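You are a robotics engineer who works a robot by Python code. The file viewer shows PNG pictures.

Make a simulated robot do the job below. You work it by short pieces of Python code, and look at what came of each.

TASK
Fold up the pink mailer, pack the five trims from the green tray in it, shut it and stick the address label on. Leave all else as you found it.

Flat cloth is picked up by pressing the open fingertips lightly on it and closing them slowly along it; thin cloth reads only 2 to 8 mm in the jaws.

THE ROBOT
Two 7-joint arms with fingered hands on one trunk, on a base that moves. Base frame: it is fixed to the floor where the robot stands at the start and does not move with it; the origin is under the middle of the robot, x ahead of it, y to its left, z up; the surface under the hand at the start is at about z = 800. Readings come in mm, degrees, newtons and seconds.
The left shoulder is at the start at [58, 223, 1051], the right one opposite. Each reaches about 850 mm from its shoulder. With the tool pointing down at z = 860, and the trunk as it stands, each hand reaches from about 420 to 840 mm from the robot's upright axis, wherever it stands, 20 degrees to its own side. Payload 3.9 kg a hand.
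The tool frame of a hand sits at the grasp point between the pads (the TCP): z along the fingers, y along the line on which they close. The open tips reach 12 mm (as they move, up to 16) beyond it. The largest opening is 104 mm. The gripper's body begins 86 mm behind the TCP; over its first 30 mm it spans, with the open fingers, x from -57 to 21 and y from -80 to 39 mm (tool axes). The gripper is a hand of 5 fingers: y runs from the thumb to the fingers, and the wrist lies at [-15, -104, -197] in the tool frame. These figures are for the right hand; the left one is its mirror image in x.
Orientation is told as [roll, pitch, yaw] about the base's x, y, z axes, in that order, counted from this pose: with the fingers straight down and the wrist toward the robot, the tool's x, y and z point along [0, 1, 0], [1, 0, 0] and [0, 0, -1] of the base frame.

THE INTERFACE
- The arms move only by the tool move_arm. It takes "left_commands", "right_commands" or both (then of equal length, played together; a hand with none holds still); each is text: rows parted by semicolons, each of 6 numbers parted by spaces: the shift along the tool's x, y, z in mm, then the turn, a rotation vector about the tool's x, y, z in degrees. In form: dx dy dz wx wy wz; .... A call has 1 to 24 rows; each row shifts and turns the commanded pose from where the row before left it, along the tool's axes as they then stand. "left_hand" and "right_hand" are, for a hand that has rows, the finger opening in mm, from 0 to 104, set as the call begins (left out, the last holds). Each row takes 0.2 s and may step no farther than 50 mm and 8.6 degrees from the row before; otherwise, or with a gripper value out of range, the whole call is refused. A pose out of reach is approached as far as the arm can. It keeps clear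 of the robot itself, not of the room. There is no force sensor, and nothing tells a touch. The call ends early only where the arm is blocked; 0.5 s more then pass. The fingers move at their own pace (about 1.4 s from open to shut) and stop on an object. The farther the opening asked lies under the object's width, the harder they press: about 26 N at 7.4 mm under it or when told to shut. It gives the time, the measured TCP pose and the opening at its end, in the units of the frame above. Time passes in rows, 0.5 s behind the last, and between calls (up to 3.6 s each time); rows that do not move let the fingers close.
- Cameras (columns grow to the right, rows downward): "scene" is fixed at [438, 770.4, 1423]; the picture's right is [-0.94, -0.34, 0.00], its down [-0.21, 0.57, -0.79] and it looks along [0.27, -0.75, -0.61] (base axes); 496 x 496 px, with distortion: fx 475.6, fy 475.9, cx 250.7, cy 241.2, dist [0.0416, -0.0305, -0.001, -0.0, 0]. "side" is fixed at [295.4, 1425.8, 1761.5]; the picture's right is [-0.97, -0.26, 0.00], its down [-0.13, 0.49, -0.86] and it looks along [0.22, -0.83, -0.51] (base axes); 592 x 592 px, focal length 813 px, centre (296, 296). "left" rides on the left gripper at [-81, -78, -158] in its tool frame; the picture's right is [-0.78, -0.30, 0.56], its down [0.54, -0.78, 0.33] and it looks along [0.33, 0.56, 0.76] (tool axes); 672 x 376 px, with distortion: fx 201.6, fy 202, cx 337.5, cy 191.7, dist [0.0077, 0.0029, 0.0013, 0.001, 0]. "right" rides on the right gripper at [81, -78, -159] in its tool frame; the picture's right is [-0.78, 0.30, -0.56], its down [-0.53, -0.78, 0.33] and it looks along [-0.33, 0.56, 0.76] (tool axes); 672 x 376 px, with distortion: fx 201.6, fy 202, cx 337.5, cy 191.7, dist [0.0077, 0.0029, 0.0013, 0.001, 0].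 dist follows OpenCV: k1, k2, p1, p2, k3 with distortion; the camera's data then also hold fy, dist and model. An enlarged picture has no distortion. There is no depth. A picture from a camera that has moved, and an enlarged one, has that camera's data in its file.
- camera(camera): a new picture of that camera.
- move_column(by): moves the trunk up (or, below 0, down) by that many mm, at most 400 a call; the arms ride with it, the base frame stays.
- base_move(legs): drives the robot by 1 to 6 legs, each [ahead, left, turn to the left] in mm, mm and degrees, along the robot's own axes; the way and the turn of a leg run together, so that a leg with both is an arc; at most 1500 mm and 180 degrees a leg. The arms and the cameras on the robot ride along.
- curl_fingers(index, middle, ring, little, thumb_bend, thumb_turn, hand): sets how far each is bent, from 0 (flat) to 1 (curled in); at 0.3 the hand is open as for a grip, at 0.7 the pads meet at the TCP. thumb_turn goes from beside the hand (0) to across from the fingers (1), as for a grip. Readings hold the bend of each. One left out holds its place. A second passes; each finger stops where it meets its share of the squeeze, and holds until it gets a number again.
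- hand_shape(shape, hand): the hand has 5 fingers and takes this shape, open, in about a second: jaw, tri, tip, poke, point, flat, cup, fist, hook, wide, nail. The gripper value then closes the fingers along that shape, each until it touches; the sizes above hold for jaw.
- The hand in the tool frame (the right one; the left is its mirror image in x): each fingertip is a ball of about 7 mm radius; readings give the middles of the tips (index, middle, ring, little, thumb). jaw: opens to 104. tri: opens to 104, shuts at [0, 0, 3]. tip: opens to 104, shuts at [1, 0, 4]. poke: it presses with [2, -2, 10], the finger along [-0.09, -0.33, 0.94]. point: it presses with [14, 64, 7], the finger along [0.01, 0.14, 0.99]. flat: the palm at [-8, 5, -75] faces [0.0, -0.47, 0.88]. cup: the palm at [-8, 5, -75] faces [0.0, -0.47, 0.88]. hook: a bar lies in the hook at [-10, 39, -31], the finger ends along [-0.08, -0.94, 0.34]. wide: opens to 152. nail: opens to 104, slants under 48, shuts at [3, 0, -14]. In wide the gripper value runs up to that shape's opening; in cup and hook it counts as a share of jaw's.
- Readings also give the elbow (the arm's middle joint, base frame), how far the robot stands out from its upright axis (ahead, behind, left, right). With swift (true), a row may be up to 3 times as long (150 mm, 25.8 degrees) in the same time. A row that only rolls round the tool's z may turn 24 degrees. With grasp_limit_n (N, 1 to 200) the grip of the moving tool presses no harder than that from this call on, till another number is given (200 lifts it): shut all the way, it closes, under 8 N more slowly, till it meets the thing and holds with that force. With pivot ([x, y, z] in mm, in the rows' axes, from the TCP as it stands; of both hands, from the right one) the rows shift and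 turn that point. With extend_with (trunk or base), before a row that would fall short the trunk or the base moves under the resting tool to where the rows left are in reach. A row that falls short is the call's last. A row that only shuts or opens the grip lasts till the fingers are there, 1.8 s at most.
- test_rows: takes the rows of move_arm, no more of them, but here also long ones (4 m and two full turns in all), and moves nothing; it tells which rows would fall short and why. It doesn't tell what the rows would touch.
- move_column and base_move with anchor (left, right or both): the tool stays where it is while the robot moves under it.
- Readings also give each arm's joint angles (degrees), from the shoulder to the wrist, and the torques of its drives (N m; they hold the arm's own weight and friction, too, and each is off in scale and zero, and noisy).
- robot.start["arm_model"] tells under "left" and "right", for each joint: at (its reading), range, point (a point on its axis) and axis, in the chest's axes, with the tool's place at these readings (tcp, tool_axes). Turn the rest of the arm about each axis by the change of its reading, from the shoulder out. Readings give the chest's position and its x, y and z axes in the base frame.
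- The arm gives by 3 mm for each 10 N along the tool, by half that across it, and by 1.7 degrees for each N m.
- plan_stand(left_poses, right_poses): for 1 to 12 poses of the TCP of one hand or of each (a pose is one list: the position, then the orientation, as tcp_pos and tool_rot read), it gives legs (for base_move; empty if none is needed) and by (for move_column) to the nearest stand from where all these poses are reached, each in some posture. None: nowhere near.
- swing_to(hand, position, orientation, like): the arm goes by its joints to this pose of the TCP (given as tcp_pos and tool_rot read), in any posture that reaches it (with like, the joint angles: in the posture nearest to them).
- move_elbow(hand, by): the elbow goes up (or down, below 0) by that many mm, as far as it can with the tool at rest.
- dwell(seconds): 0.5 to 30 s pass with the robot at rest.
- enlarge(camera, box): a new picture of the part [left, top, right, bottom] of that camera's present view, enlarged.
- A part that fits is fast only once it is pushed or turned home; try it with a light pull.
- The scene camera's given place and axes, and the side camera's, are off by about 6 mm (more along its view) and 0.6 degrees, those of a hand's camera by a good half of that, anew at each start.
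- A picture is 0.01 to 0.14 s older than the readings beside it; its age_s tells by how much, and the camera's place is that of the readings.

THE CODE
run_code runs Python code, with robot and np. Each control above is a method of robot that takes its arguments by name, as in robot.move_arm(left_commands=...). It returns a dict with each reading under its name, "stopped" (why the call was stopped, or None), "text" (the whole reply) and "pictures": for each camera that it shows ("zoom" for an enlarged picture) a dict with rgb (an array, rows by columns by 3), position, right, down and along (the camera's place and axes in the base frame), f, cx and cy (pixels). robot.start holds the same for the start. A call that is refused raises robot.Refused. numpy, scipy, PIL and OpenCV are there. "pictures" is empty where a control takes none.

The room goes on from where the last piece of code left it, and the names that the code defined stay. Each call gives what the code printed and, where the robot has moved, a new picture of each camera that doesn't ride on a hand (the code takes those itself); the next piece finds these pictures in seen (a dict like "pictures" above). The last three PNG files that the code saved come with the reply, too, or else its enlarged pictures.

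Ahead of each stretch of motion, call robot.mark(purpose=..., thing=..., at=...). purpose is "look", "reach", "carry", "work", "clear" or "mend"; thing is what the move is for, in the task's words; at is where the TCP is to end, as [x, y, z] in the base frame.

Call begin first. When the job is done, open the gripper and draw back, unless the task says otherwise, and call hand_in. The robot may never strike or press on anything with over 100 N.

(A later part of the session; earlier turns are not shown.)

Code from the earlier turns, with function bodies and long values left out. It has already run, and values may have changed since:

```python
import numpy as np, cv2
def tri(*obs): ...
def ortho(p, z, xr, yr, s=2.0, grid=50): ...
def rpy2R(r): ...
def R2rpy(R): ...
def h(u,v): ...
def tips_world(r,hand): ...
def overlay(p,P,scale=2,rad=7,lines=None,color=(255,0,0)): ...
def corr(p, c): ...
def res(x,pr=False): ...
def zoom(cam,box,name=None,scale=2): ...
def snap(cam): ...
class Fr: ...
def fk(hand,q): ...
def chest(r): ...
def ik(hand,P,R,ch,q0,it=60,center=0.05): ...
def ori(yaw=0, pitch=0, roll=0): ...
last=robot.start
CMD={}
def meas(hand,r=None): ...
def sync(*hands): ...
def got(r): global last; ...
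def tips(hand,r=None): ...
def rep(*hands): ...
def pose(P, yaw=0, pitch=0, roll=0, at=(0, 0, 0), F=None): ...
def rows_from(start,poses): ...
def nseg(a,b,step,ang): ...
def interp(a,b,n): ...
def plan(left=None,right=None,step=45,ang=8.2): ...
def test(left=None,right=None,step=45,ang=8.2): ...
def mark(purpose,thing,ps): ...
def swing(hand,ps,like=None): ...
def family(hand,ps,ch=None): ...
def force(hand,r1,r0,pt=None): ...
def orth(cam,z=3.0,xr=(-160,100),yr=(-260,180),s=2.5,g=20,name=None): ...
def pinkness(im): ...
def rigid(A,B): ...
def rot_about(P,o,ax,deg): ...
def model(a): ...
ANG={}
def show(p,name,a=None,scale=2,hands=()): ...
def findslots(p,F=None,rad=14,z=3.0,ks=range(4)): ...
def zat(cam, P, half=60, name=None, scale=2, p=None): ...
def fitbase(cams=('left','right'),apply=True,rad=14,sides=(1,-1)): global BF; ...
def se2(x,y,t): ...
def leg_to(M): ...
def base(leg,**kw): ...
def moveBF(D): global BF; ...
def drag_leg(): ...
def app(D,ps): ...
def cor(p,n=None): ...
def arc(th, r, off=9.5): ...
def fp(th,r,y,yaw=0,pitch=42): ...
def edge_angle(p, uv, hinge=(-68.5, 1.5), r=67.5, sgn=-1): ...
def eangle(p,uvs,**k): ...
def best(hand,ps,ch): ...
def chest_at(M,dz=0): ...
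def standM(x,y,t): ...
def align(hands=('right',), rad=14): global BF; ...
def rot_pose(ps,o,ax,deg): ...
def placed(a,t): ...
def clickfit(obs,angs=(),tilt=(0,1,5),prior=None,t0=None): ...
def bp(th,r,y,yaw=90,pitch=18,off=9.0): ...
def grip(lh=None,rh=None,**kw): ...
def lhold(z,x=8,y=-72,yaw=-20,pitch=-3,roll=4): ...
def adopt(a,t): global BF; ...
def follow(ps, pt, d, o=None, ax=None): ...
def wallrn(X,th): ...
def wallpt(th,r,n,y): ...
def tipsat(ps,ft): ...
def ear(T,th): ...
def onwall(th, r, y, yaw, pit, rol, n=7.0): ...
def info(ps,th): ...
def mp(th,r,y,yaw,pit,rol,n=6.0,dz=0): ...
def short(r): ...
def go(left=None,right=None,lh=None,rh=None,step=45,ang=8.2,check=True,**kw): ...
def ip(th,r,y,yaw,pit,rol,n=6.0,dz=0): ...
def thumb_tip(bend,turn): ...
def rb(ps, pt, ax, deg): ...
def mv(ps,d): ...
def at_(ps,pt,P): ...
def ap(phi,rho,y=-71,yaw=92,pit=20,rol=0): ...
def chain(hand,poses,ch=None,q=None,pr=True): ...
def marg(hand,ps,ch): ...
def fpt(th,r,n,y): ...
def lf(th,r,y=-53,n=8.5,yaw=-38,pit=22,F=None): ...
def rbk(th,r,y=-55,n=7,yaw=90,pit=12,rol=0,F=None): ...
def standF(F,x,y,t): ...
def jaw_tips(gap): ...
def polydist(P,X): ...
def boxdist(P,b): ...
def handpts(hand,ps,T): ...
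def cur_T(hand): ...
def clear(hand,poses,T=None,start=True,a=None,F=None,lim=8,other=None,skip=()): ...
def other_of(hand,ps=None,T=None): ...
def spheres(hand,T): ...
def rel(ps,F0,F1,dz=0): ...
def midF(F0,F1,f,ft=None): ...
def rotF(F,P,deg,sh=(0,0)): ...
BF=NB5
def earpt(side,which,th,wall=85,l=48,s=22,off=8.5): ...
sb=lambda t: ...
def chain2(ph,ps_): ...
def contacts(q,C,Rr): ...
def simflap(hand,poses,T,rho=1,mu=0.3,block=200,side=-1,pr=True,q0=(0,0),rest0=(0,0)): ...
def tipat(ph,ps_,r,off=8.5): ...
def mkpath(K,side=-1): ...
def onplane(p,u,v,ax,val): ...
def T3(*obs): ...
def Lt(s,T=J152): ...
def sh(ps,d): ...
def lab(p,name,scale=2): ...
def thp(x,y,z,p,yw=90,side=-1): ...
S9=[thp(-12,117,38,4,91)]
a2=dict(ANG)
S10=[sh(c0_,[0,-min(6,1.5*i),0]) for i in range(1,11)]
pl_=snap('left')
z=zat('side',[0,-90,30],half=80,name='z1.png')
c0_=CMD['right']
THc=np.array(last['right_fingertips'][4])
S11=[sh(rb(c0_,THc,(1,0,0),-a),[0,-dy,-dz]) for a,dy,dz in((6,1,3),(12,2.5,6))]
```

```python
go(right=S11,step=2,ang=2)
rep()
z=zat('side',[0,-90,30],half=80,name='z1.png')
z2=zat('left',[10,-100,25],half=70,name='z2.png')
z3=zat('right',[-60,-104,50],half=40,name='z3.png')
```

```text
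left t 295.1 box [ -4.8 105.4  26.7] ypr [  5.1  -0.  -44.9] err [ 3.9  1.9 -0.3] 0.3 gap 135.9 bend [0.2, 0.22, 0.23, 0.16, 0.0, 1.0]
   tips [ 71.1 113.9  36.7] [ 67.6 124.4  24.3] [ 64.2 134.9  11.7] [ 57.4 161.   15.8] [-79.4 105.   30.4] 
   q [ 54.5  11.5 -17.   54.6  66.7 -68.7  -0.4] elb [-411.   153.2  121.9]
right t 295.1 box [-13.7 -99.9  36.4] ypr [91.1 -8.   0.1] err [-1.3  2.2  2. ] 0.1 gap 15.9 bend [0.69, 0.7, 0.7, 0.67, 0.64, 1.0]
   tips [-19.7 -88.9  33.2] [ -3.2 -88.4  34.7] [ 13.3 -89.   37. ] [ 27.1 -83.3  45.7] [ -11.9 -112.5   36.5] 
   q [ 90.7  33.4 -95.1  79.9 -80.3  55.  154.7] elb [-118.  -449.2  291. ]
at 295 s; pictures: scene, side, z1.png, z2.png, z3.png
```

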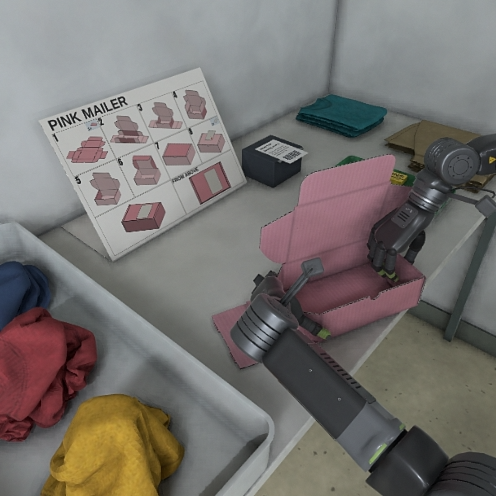

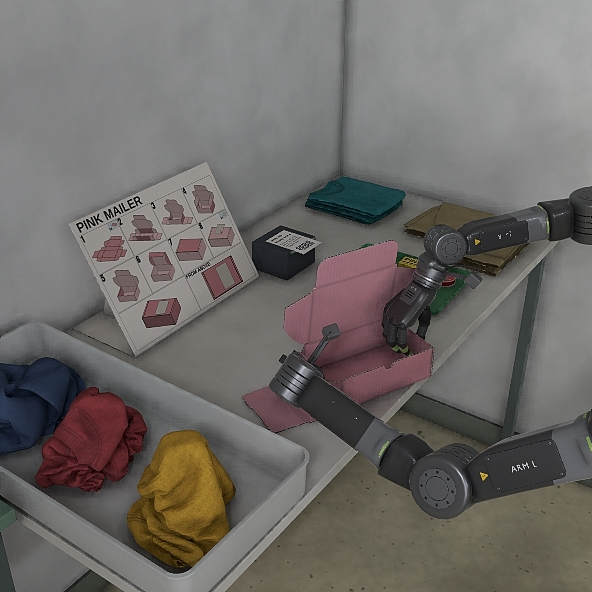

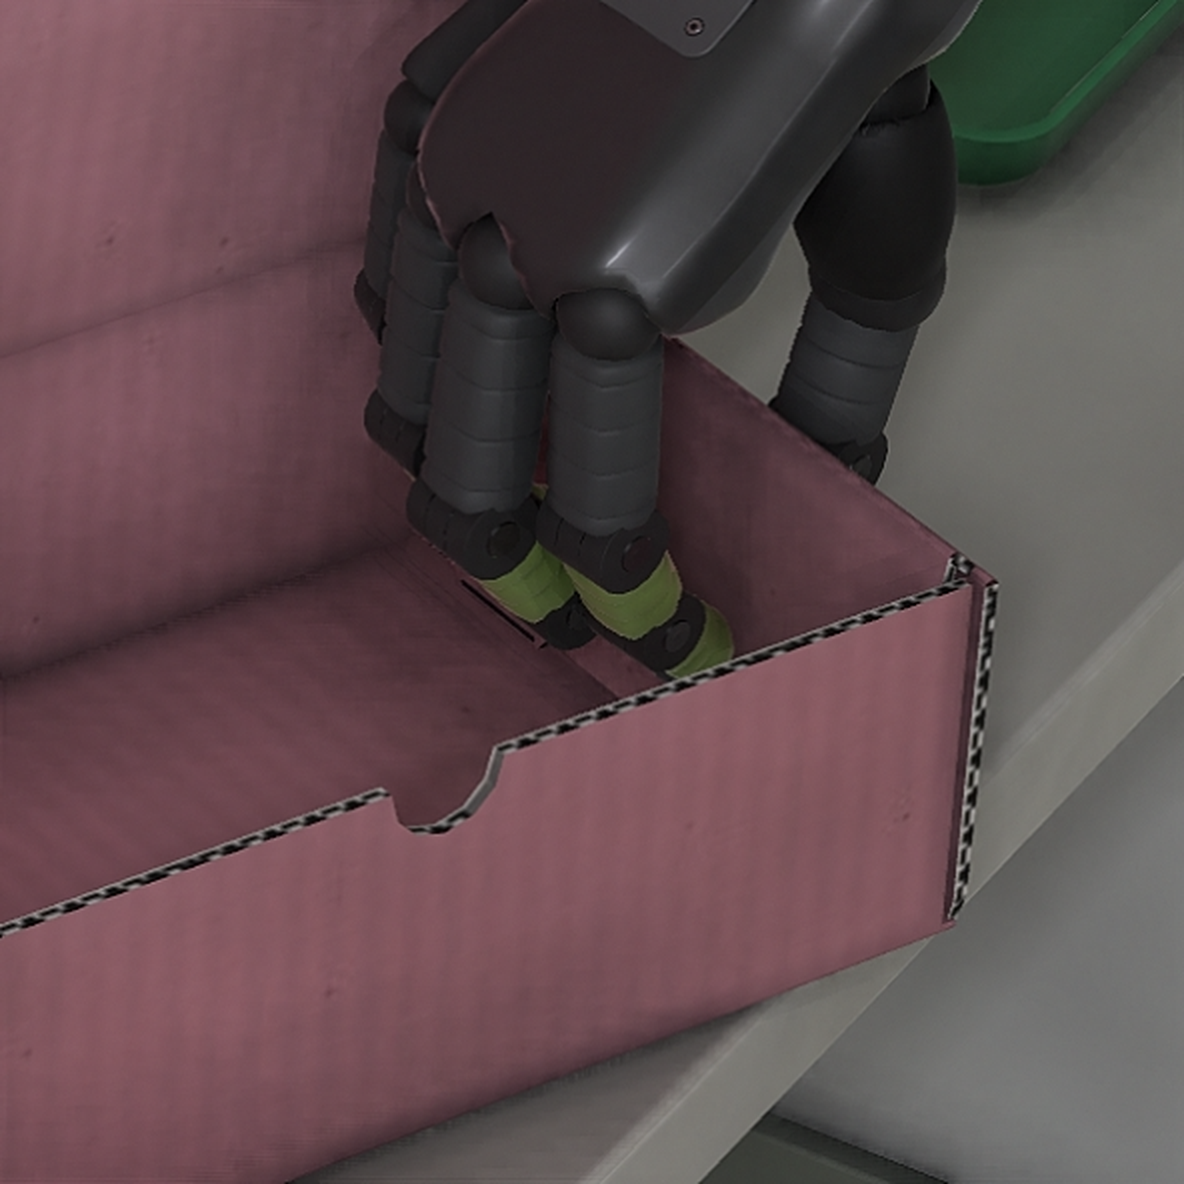

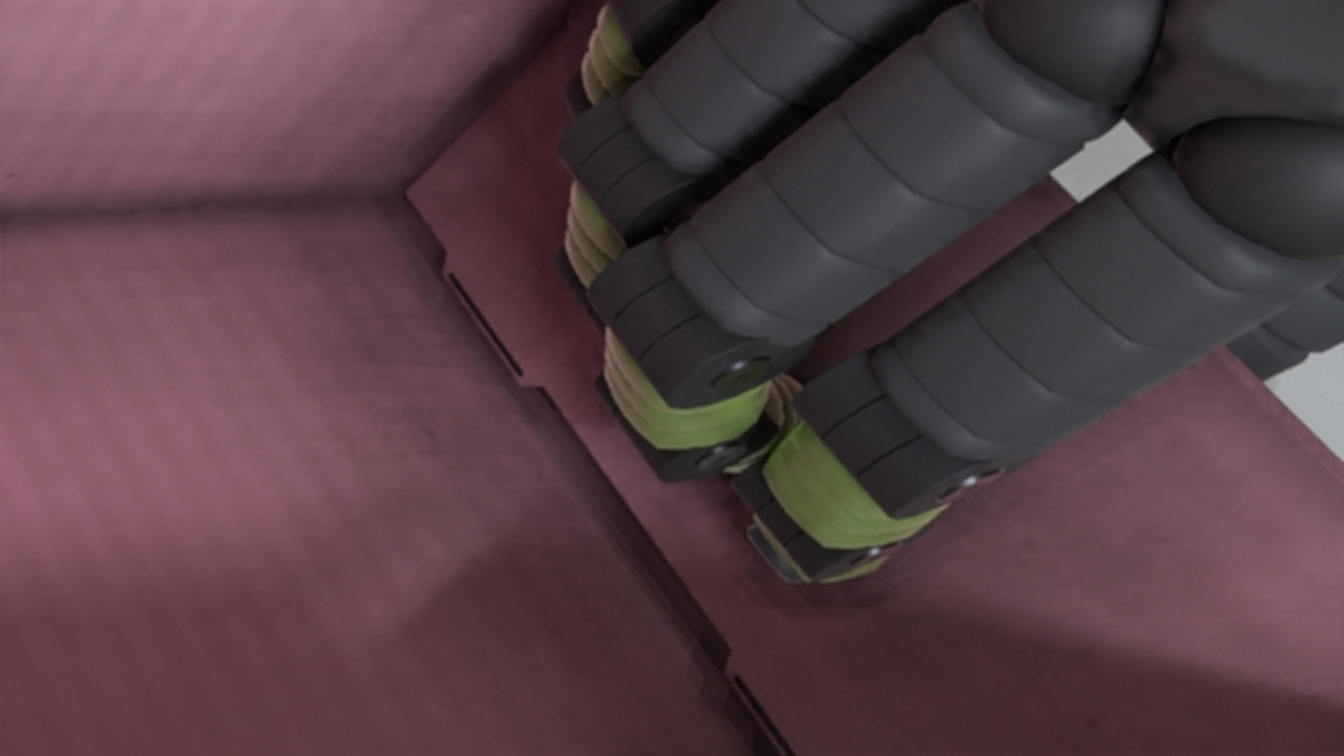

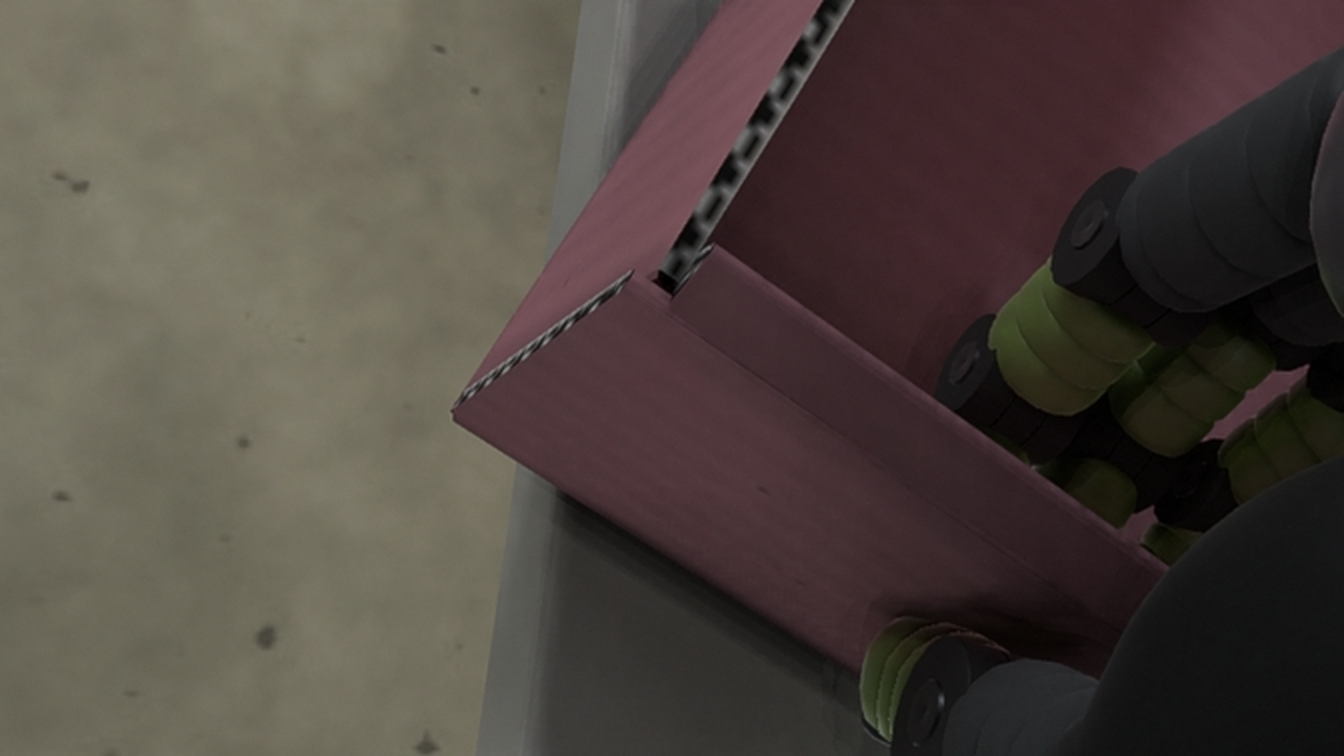

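```python
pl_=snap('left'); pr_=snap('right')
z4=zat('scene',[30,-95,10],half=35,name='z4.png')
z5=zat('left',[36,-95,8],half=25,name='z5.png')
z6=zat('side',[-66,-104,68],half=20,name='z6.png')
print(T3((z,541,646),(z2,522,386)))
print(T3((z,952,928),(z3,455,415)),T3((z,992,583),(z3,632,272)),T3((z,955,556),(z3,714,246)),T3((z,975,570),(z3,672,297)))
print(onplane(z2,200,210,2,3),onplane(z2,380,200,2,3))
```

```text
(array([ 24.7, -99.4,   2.6]), [0.1, 0.1])
(array([ -72.7, -107.2,    0.8]), [1.5, 1.5]) (array([ -74.7, -106.1,   71. ]), [1.6, 1.6]) (array([ -70.4, -101.6,   75.5]), [1.6, 1.6]) (array([ -70.5, -106.1,   71.2]), [1.6, 1.6])
[ 65.  -60.4   3. ] [ 64.6 -97.3   3. ]
at 295 s; pictures: z4.png, z5.png, z6.png
```

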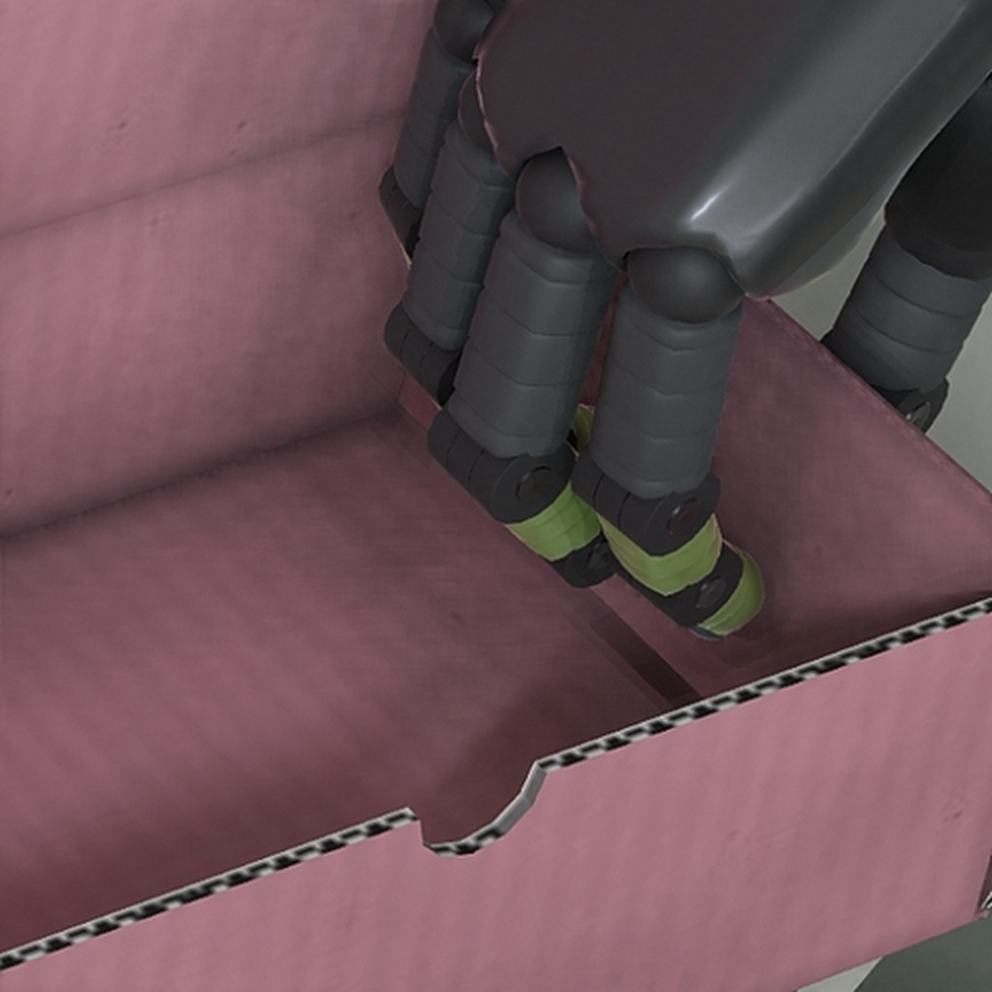

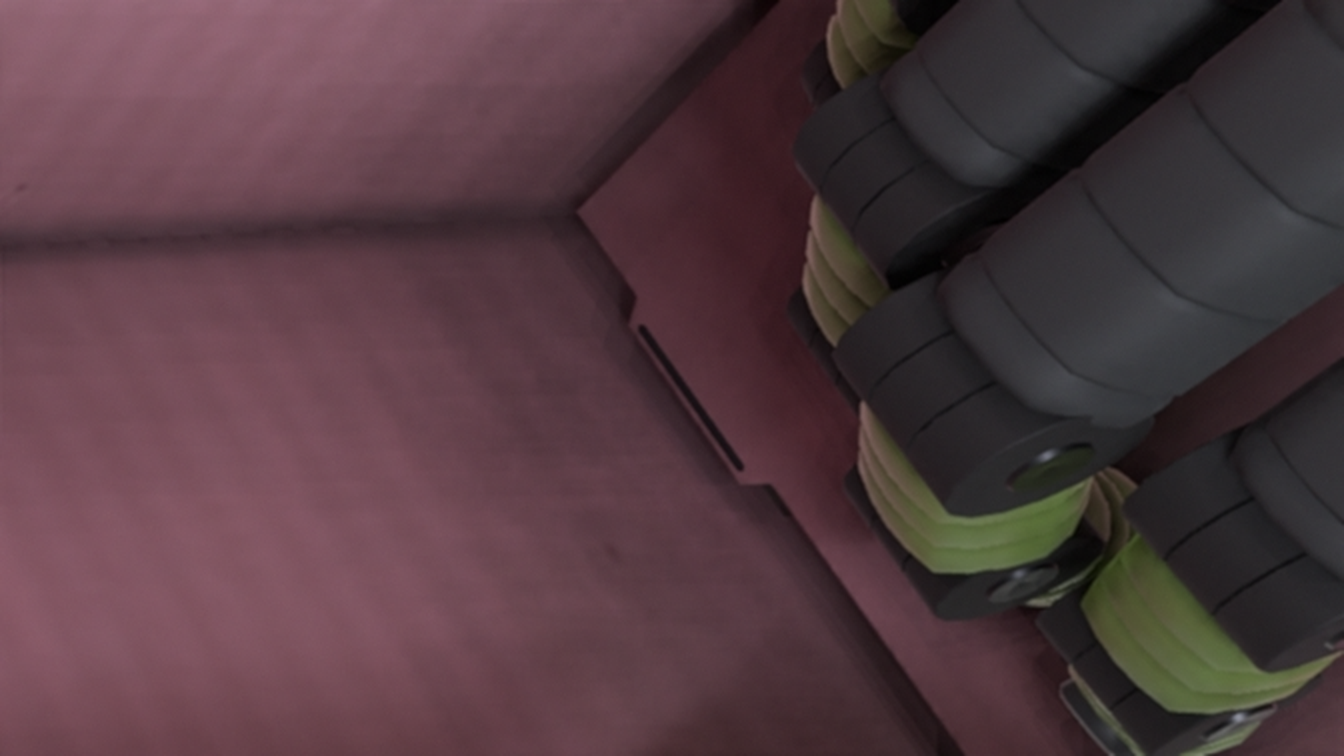

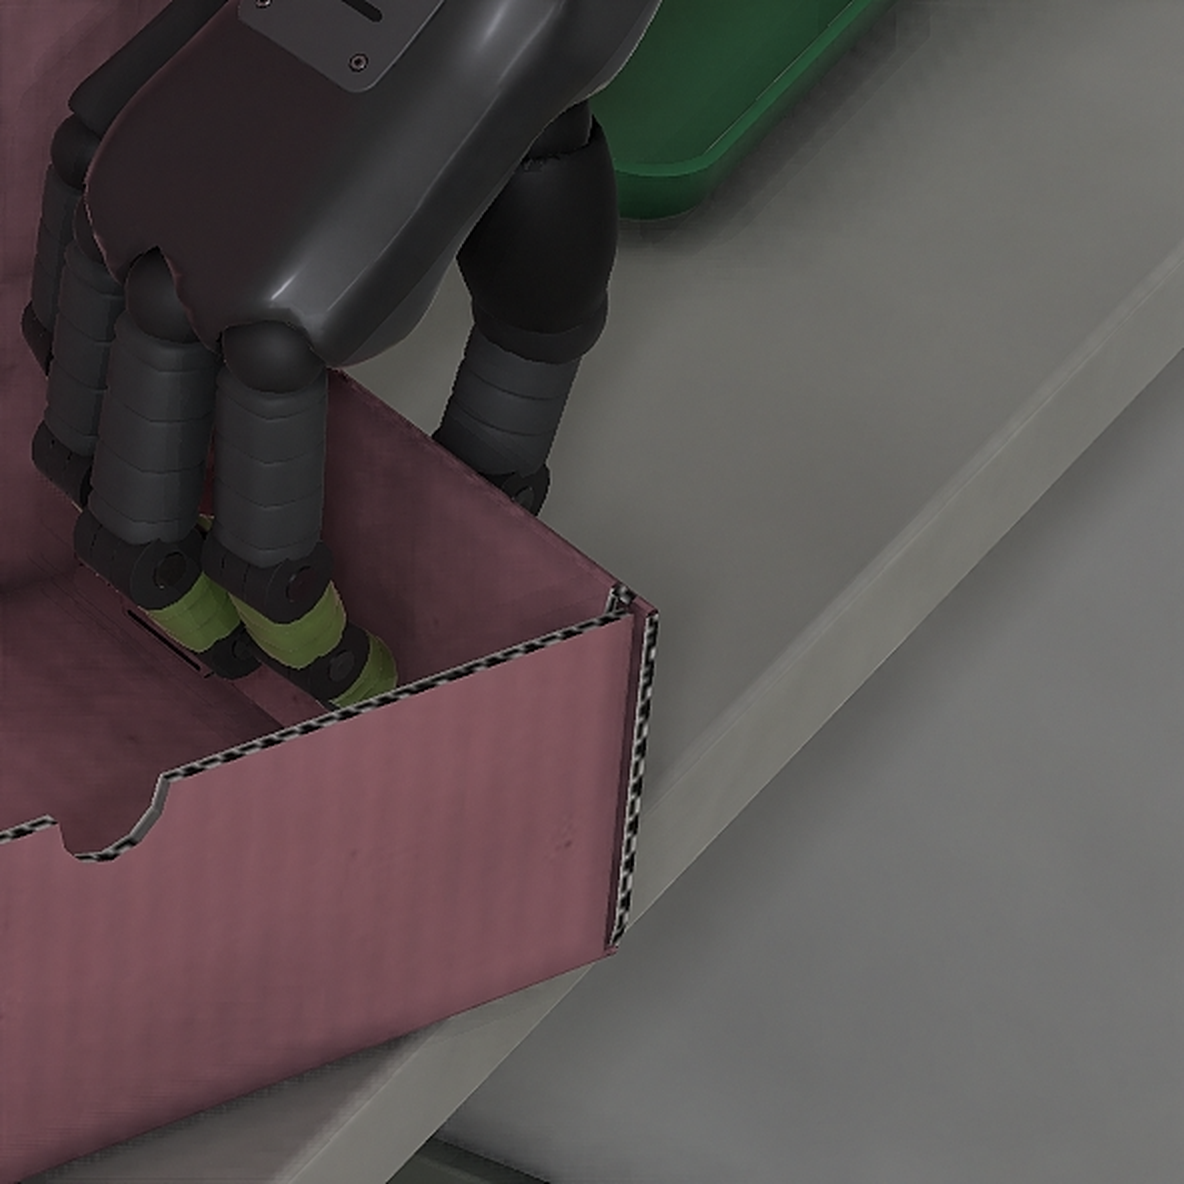

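```python
c0_=CMD['right']; THc=np.array(last['right_fingertips'][4])
S12=[sh(rb(c0_,THc,(1,0,0),-a),[0,-dy,-dz]) for a,dy,dz in((6,1,5),(12,2,11))]
chain('right',S12,q=last['right_joint angles'])
clear('right',S12,lim=10,skip=('oR','iR','eFR','eBR'),a=dict(ANG,B=92,F=91,lid=3))
go(right=S12,step=2,ang=2)
rep()
z=zat('side',[0,-90,30],half=80,name='z1.png')
z2=zat('left',[10,-100,25],half=70,name='z2.png')
z3=zat('right',[-60,-104,50],half=40,name='z3.png')
```

```text
r tcp [ -12. -103.   28.] wrist [   5. -156.  244.] elb [-117. -431.  287.] [ 90.  30. -94.  76. -83.  61. 156.] e 0.0 mg 16
r tcp [ -12. -104.   21.] wrist [   5. -134.  241.] elb [-117. -409.  283.] [ 89.  26. -94.  72. -86.  67. 157.] e 0.0 mg 15
  r 0 [ -12. -103.   28.] {'dR': (9, 'palm')}
  r 1 [ -12. -104.   21.] {'base': (5, 'index'), 'dR': (10, 'palm'), 'table': (8, 'index')}
left t 297.0 box [ -6.2 106.   27.4] ypr [  5.1  -0.  -44.9] err [2.5 2.6 0.4] 0.3 gap 135.8 bend [0.19, 0.22, 0.23, 0.16, 0.0, 1.0]
   tips [ 69.6 114.6  37.4] [ 66.2 125.1  25. ] [ 62.7 135.5  12.4] [ 55.9 161.7  16.5] [-79.8 105.6  32.2] 
   q [ 54.7  11.4 -17.   54.   66.8 -68.7  -0.6] elb [-411.   153.2  121.9]
right t 297.0 box [ -13.7 -100.7   29.5] ypr [ 91.  -19.6   0.3] err [-1.2  3.7  8.7] 0.4 gap 14.5 bend [0.71, 0.7, 0.7, 0.67, 0.64, 1.0]
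   tips [-19.9 -93.3  27. ] [ -3.2 -92.6  26.4] [ 13.5 -91.1  29.2] [ 27.2 -82.6  35.3] [ -14.1 -112.7   33.1] 
   q [ 93.4  25.5 -98.9  72.4 -81.6  64.2 157.5] elb [-117.  -405.6  302.4]
at 297 s; pictures: scene, side, z1.png, z2.png, z3.png
```

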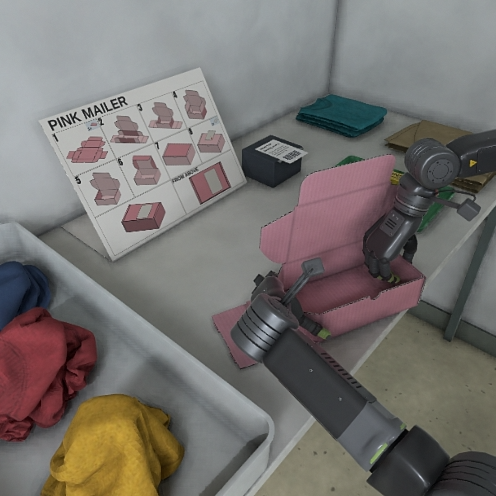

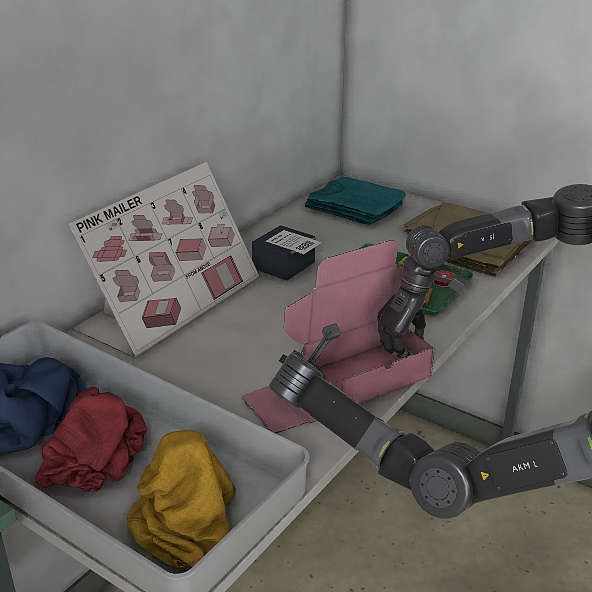

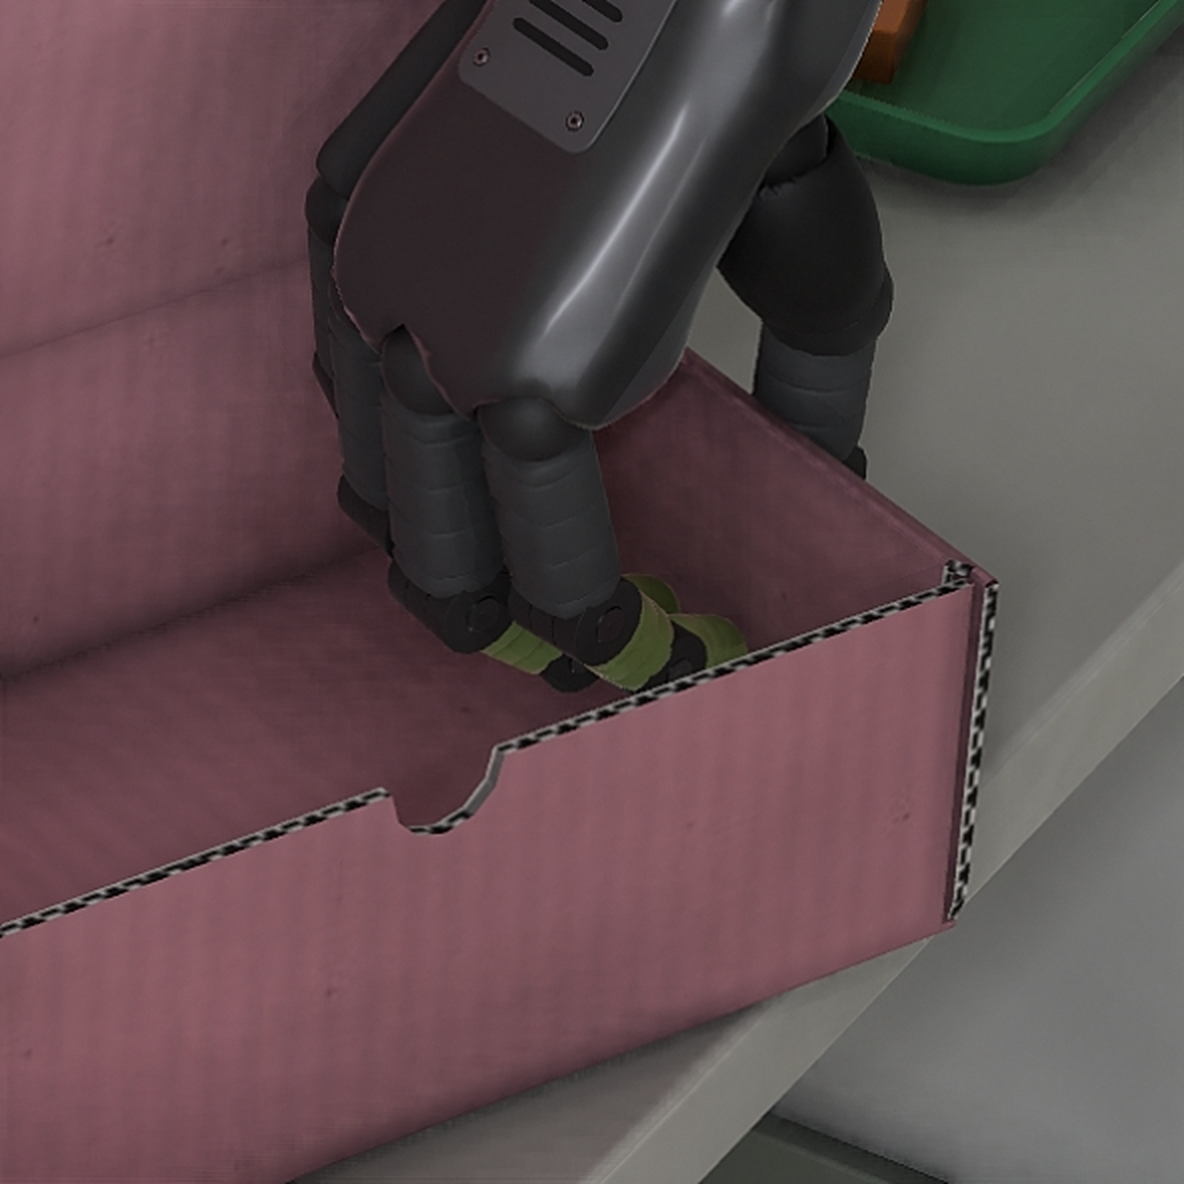

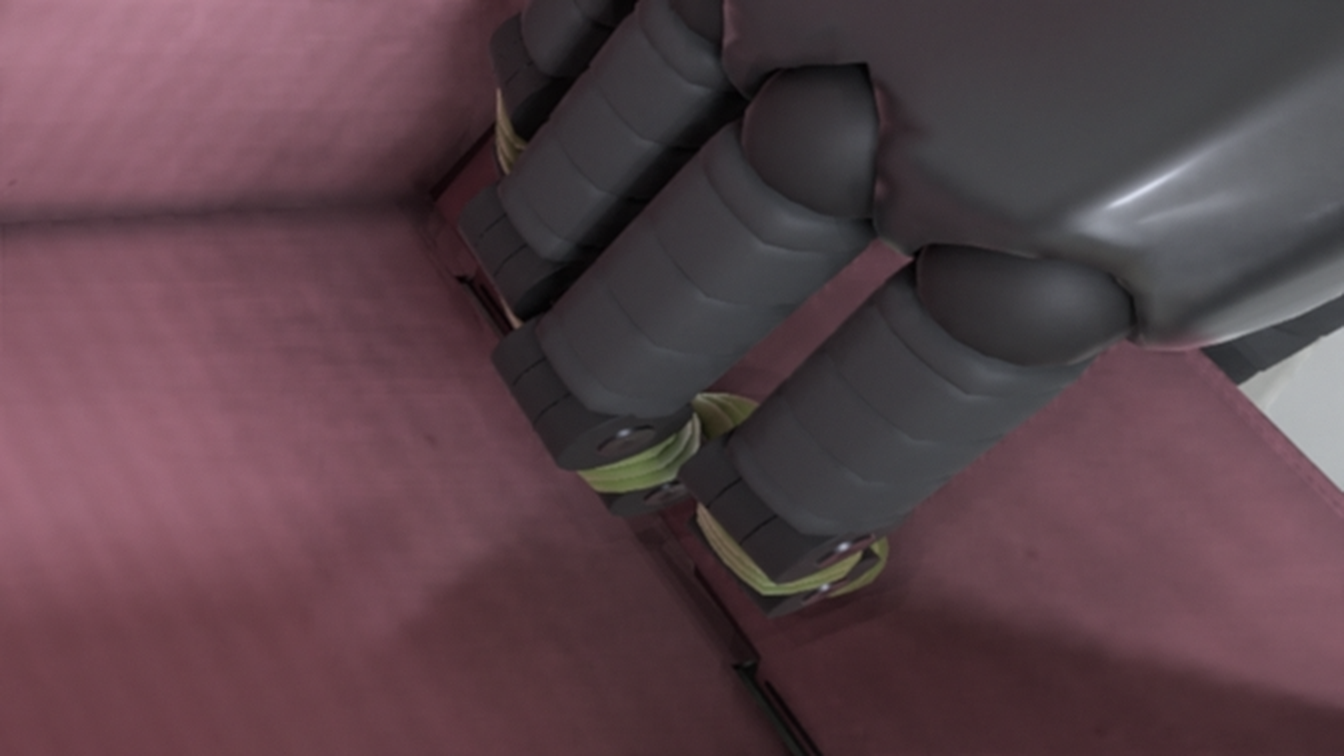

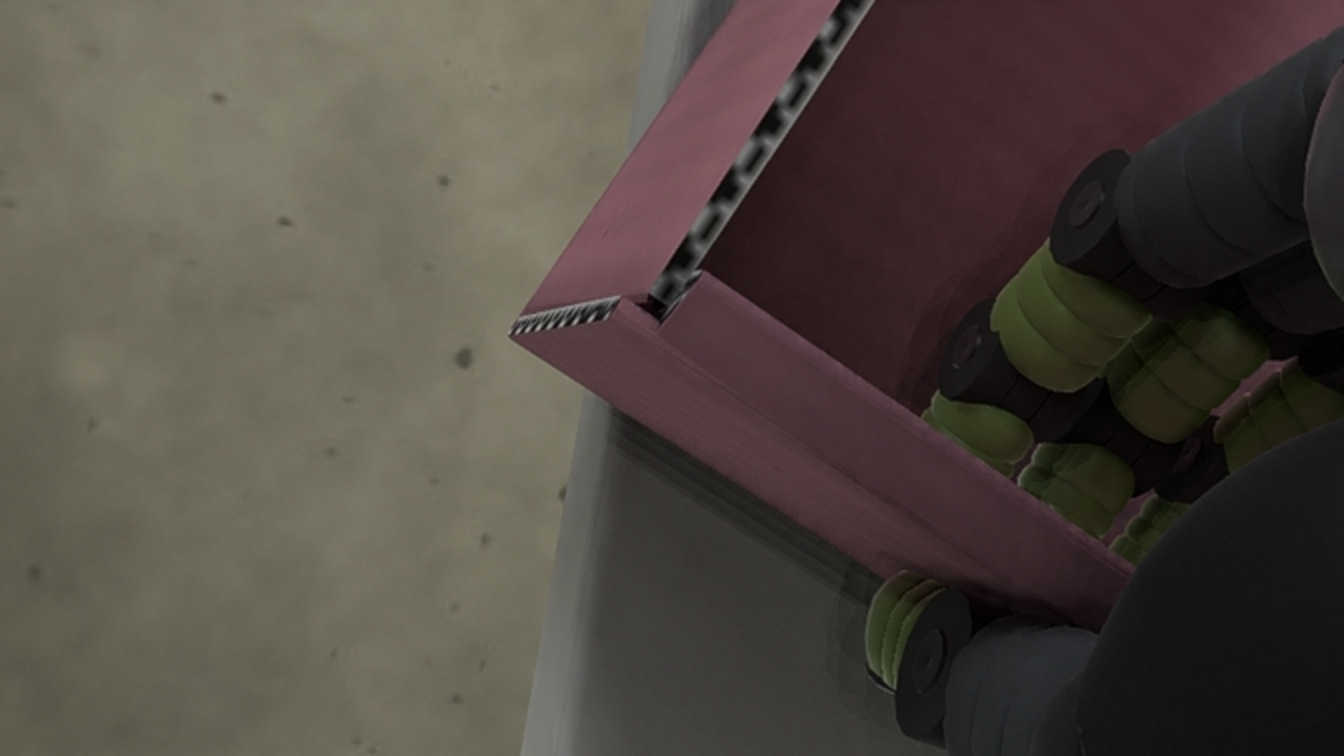

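```python
print([k for k in last.keys()])
print(last['text'][:300])
z5=zat('left',[-30,-100,5],half=16,name='z5.png')
z4=zat('left',[45,-100,5],half=16,name='z4.png')
print(T3((z,992,583),(z3,620,297)),T3((z,950,565),(z3,703,272)),T3((z,975,570),(z3,660,325)))
```

```text
['stopped', 'text', 'time_s', 'left_tcp_pos', 'left_tool_rot', 'left_finger_gap', 'left_shape', 'left_bend', 'left_fingertips', 'left_joint angles', 'left_joint torques', 'left_elbow', 'right_tcp_pos', 'right_tool_rot', 'right_finger_gap', 'right_shape', 'right_bend', 'right_fingertips', 'right_joint angles', 'right_joint torques', 'right_elbow', "right joints allow a turn about the tool's z of", 'trunk travel left (down, up)', 'robot x, y, heading', 'stands out', 'chest position', 'chest axes', 'pictures']
time_s: 297.0
left_tcp_pos: [554.9, 182.9, 826.4]
left_tool_rot: [-44.9, 0.0, -38.7]
left_finger_gap: 135.8
left_shape: wide
left_bend: [0.19, 0.22, 0.23, 0.16, 0.0, 1.0]
left_fingertips: [[-5.8, 76.3, -8.4], [10.6, 73.8, -7.2], [27.1, 71.3, -5.8], [43.1, 66.8, -27.5], [0.9, -73.3, -7.7]]
left_joint
(array([ -75.1, -104.3,   72. ]), [2.5, 2.5]) (array([-70.7, -99. ,  75.1]), [2.5, 2.5]) (array([ -70.8, -104.5,   72.1]), [2.5, 2.5])
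at 297 s; pictures: z5.png, z4.png
```

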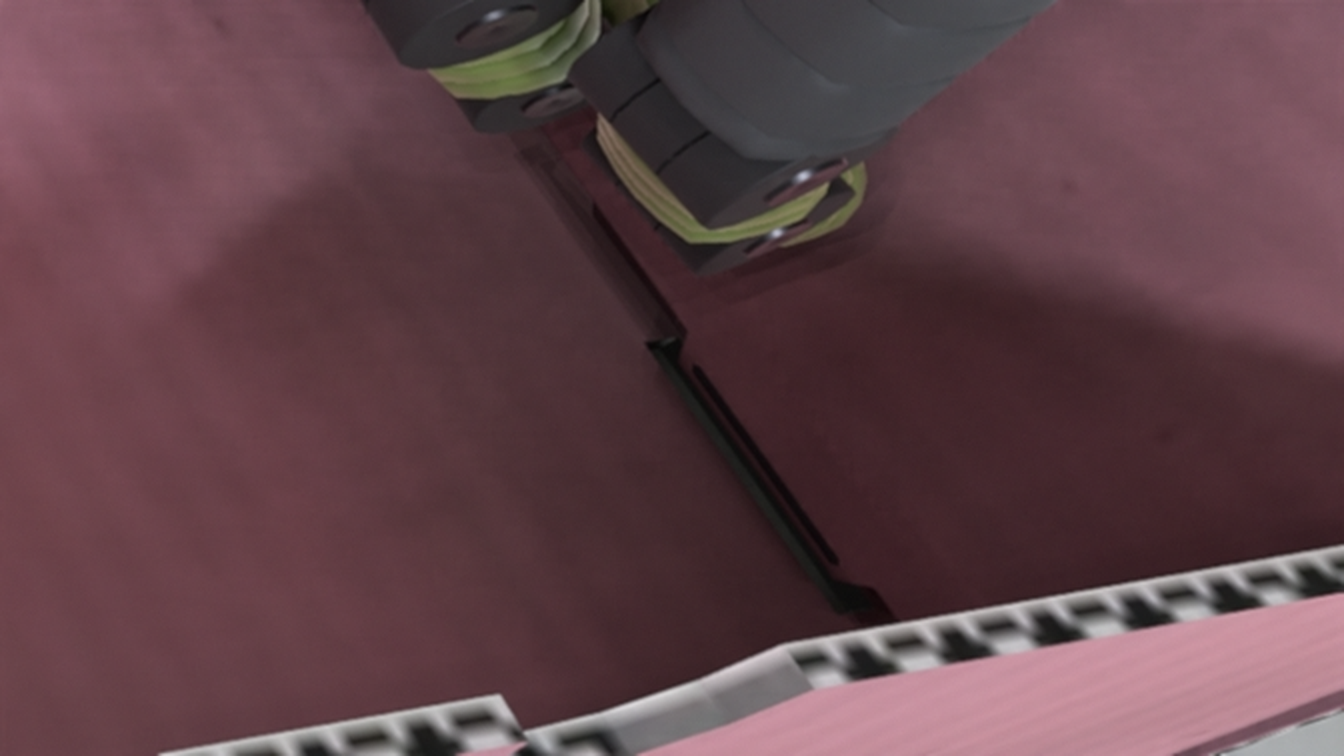

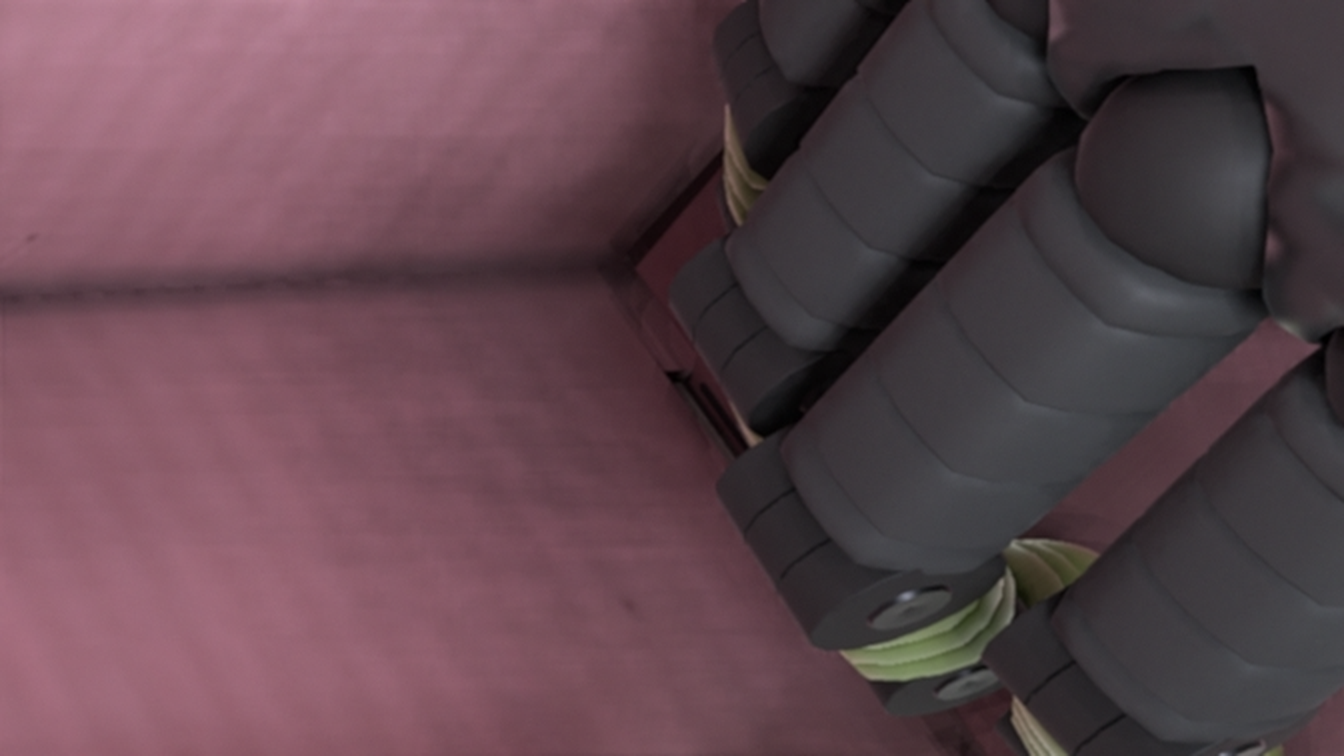

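```python
c0_=CMD['right']; THc=np.array(last['right_fingertips'][4])
S13=[sh(rb(c0_,THc,(1,0,0),-a),[0,dy,-dz]) for a,dy,dz in((4,0.5,5),(8,1,11))]
chain('right',S13,q=last['right_joint angles'])
go(right=S13,step=2,ang=2)
rep()
z=zat('side',[0,-90,30],half=80,name='z1.png')
z5=zat('left',[-30,-100,5],half=16,name='z5.png')
z3=zat('right',[-60,-104,50],half=40,name='z3.png')
```

```text
r tcp [ -12. -104.   15.] wrist [   5. -119.  237.] elb [-120. -391.  287.] [ 90.  23. -96.  68. -86.  69. 157.] e 0.0 mg 15
r tcp [ -12. -104.    8.] wrist [   5. -103.  231.] elb [-123. -374.  280.] [ 89.  20. -95.  64. -88.  73. 157.] e 0.0 mg 15
left t 298.6 box [ -7.  104.5  28.1] ypr [  5.1  -0.1 -44.9] err [1.7 1.1 1.1] 0.3 gap 136.0 bend [0.19, 0.22, 0.23, 0.16, 0.0, 1.0]
   tips [ 69.  113.8  37.6] [ 65.4 123.6  25.6] [ 62. 134.  13.] [ 55.1 160.1  17. ] [-80.5 104.1  33. ] 
   q [ 54.7  11.4 -17.1  53.9  66.7 -68.7  -0.6] elb [-411.1  151.8  120.7]
right t 298.6 box [-12.7 -99.9  24.1] ypr [ 91.  -25.4   0.3] err [-0.2  4.1 15.9] 2.6 gap 18.4 bend [0.71, 0.7, 0.7, 0.67, 0.62, 1.0]
   tips [-18.1 -93.1  20.9] [ -1.6 -92.7  19.1] [ 14.5 -90.3  22.9] [ 28.2 -81.3  28.1] [ -13.6 -113.2   29.3] 
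   q [  93.8   21.  -100.8   67.3  -82.1   68.4  157.4] elb [-117.9 -377.7  305.3]
at 299 s; pictures: scene, side, z1.png, z5.png, z3.png
```

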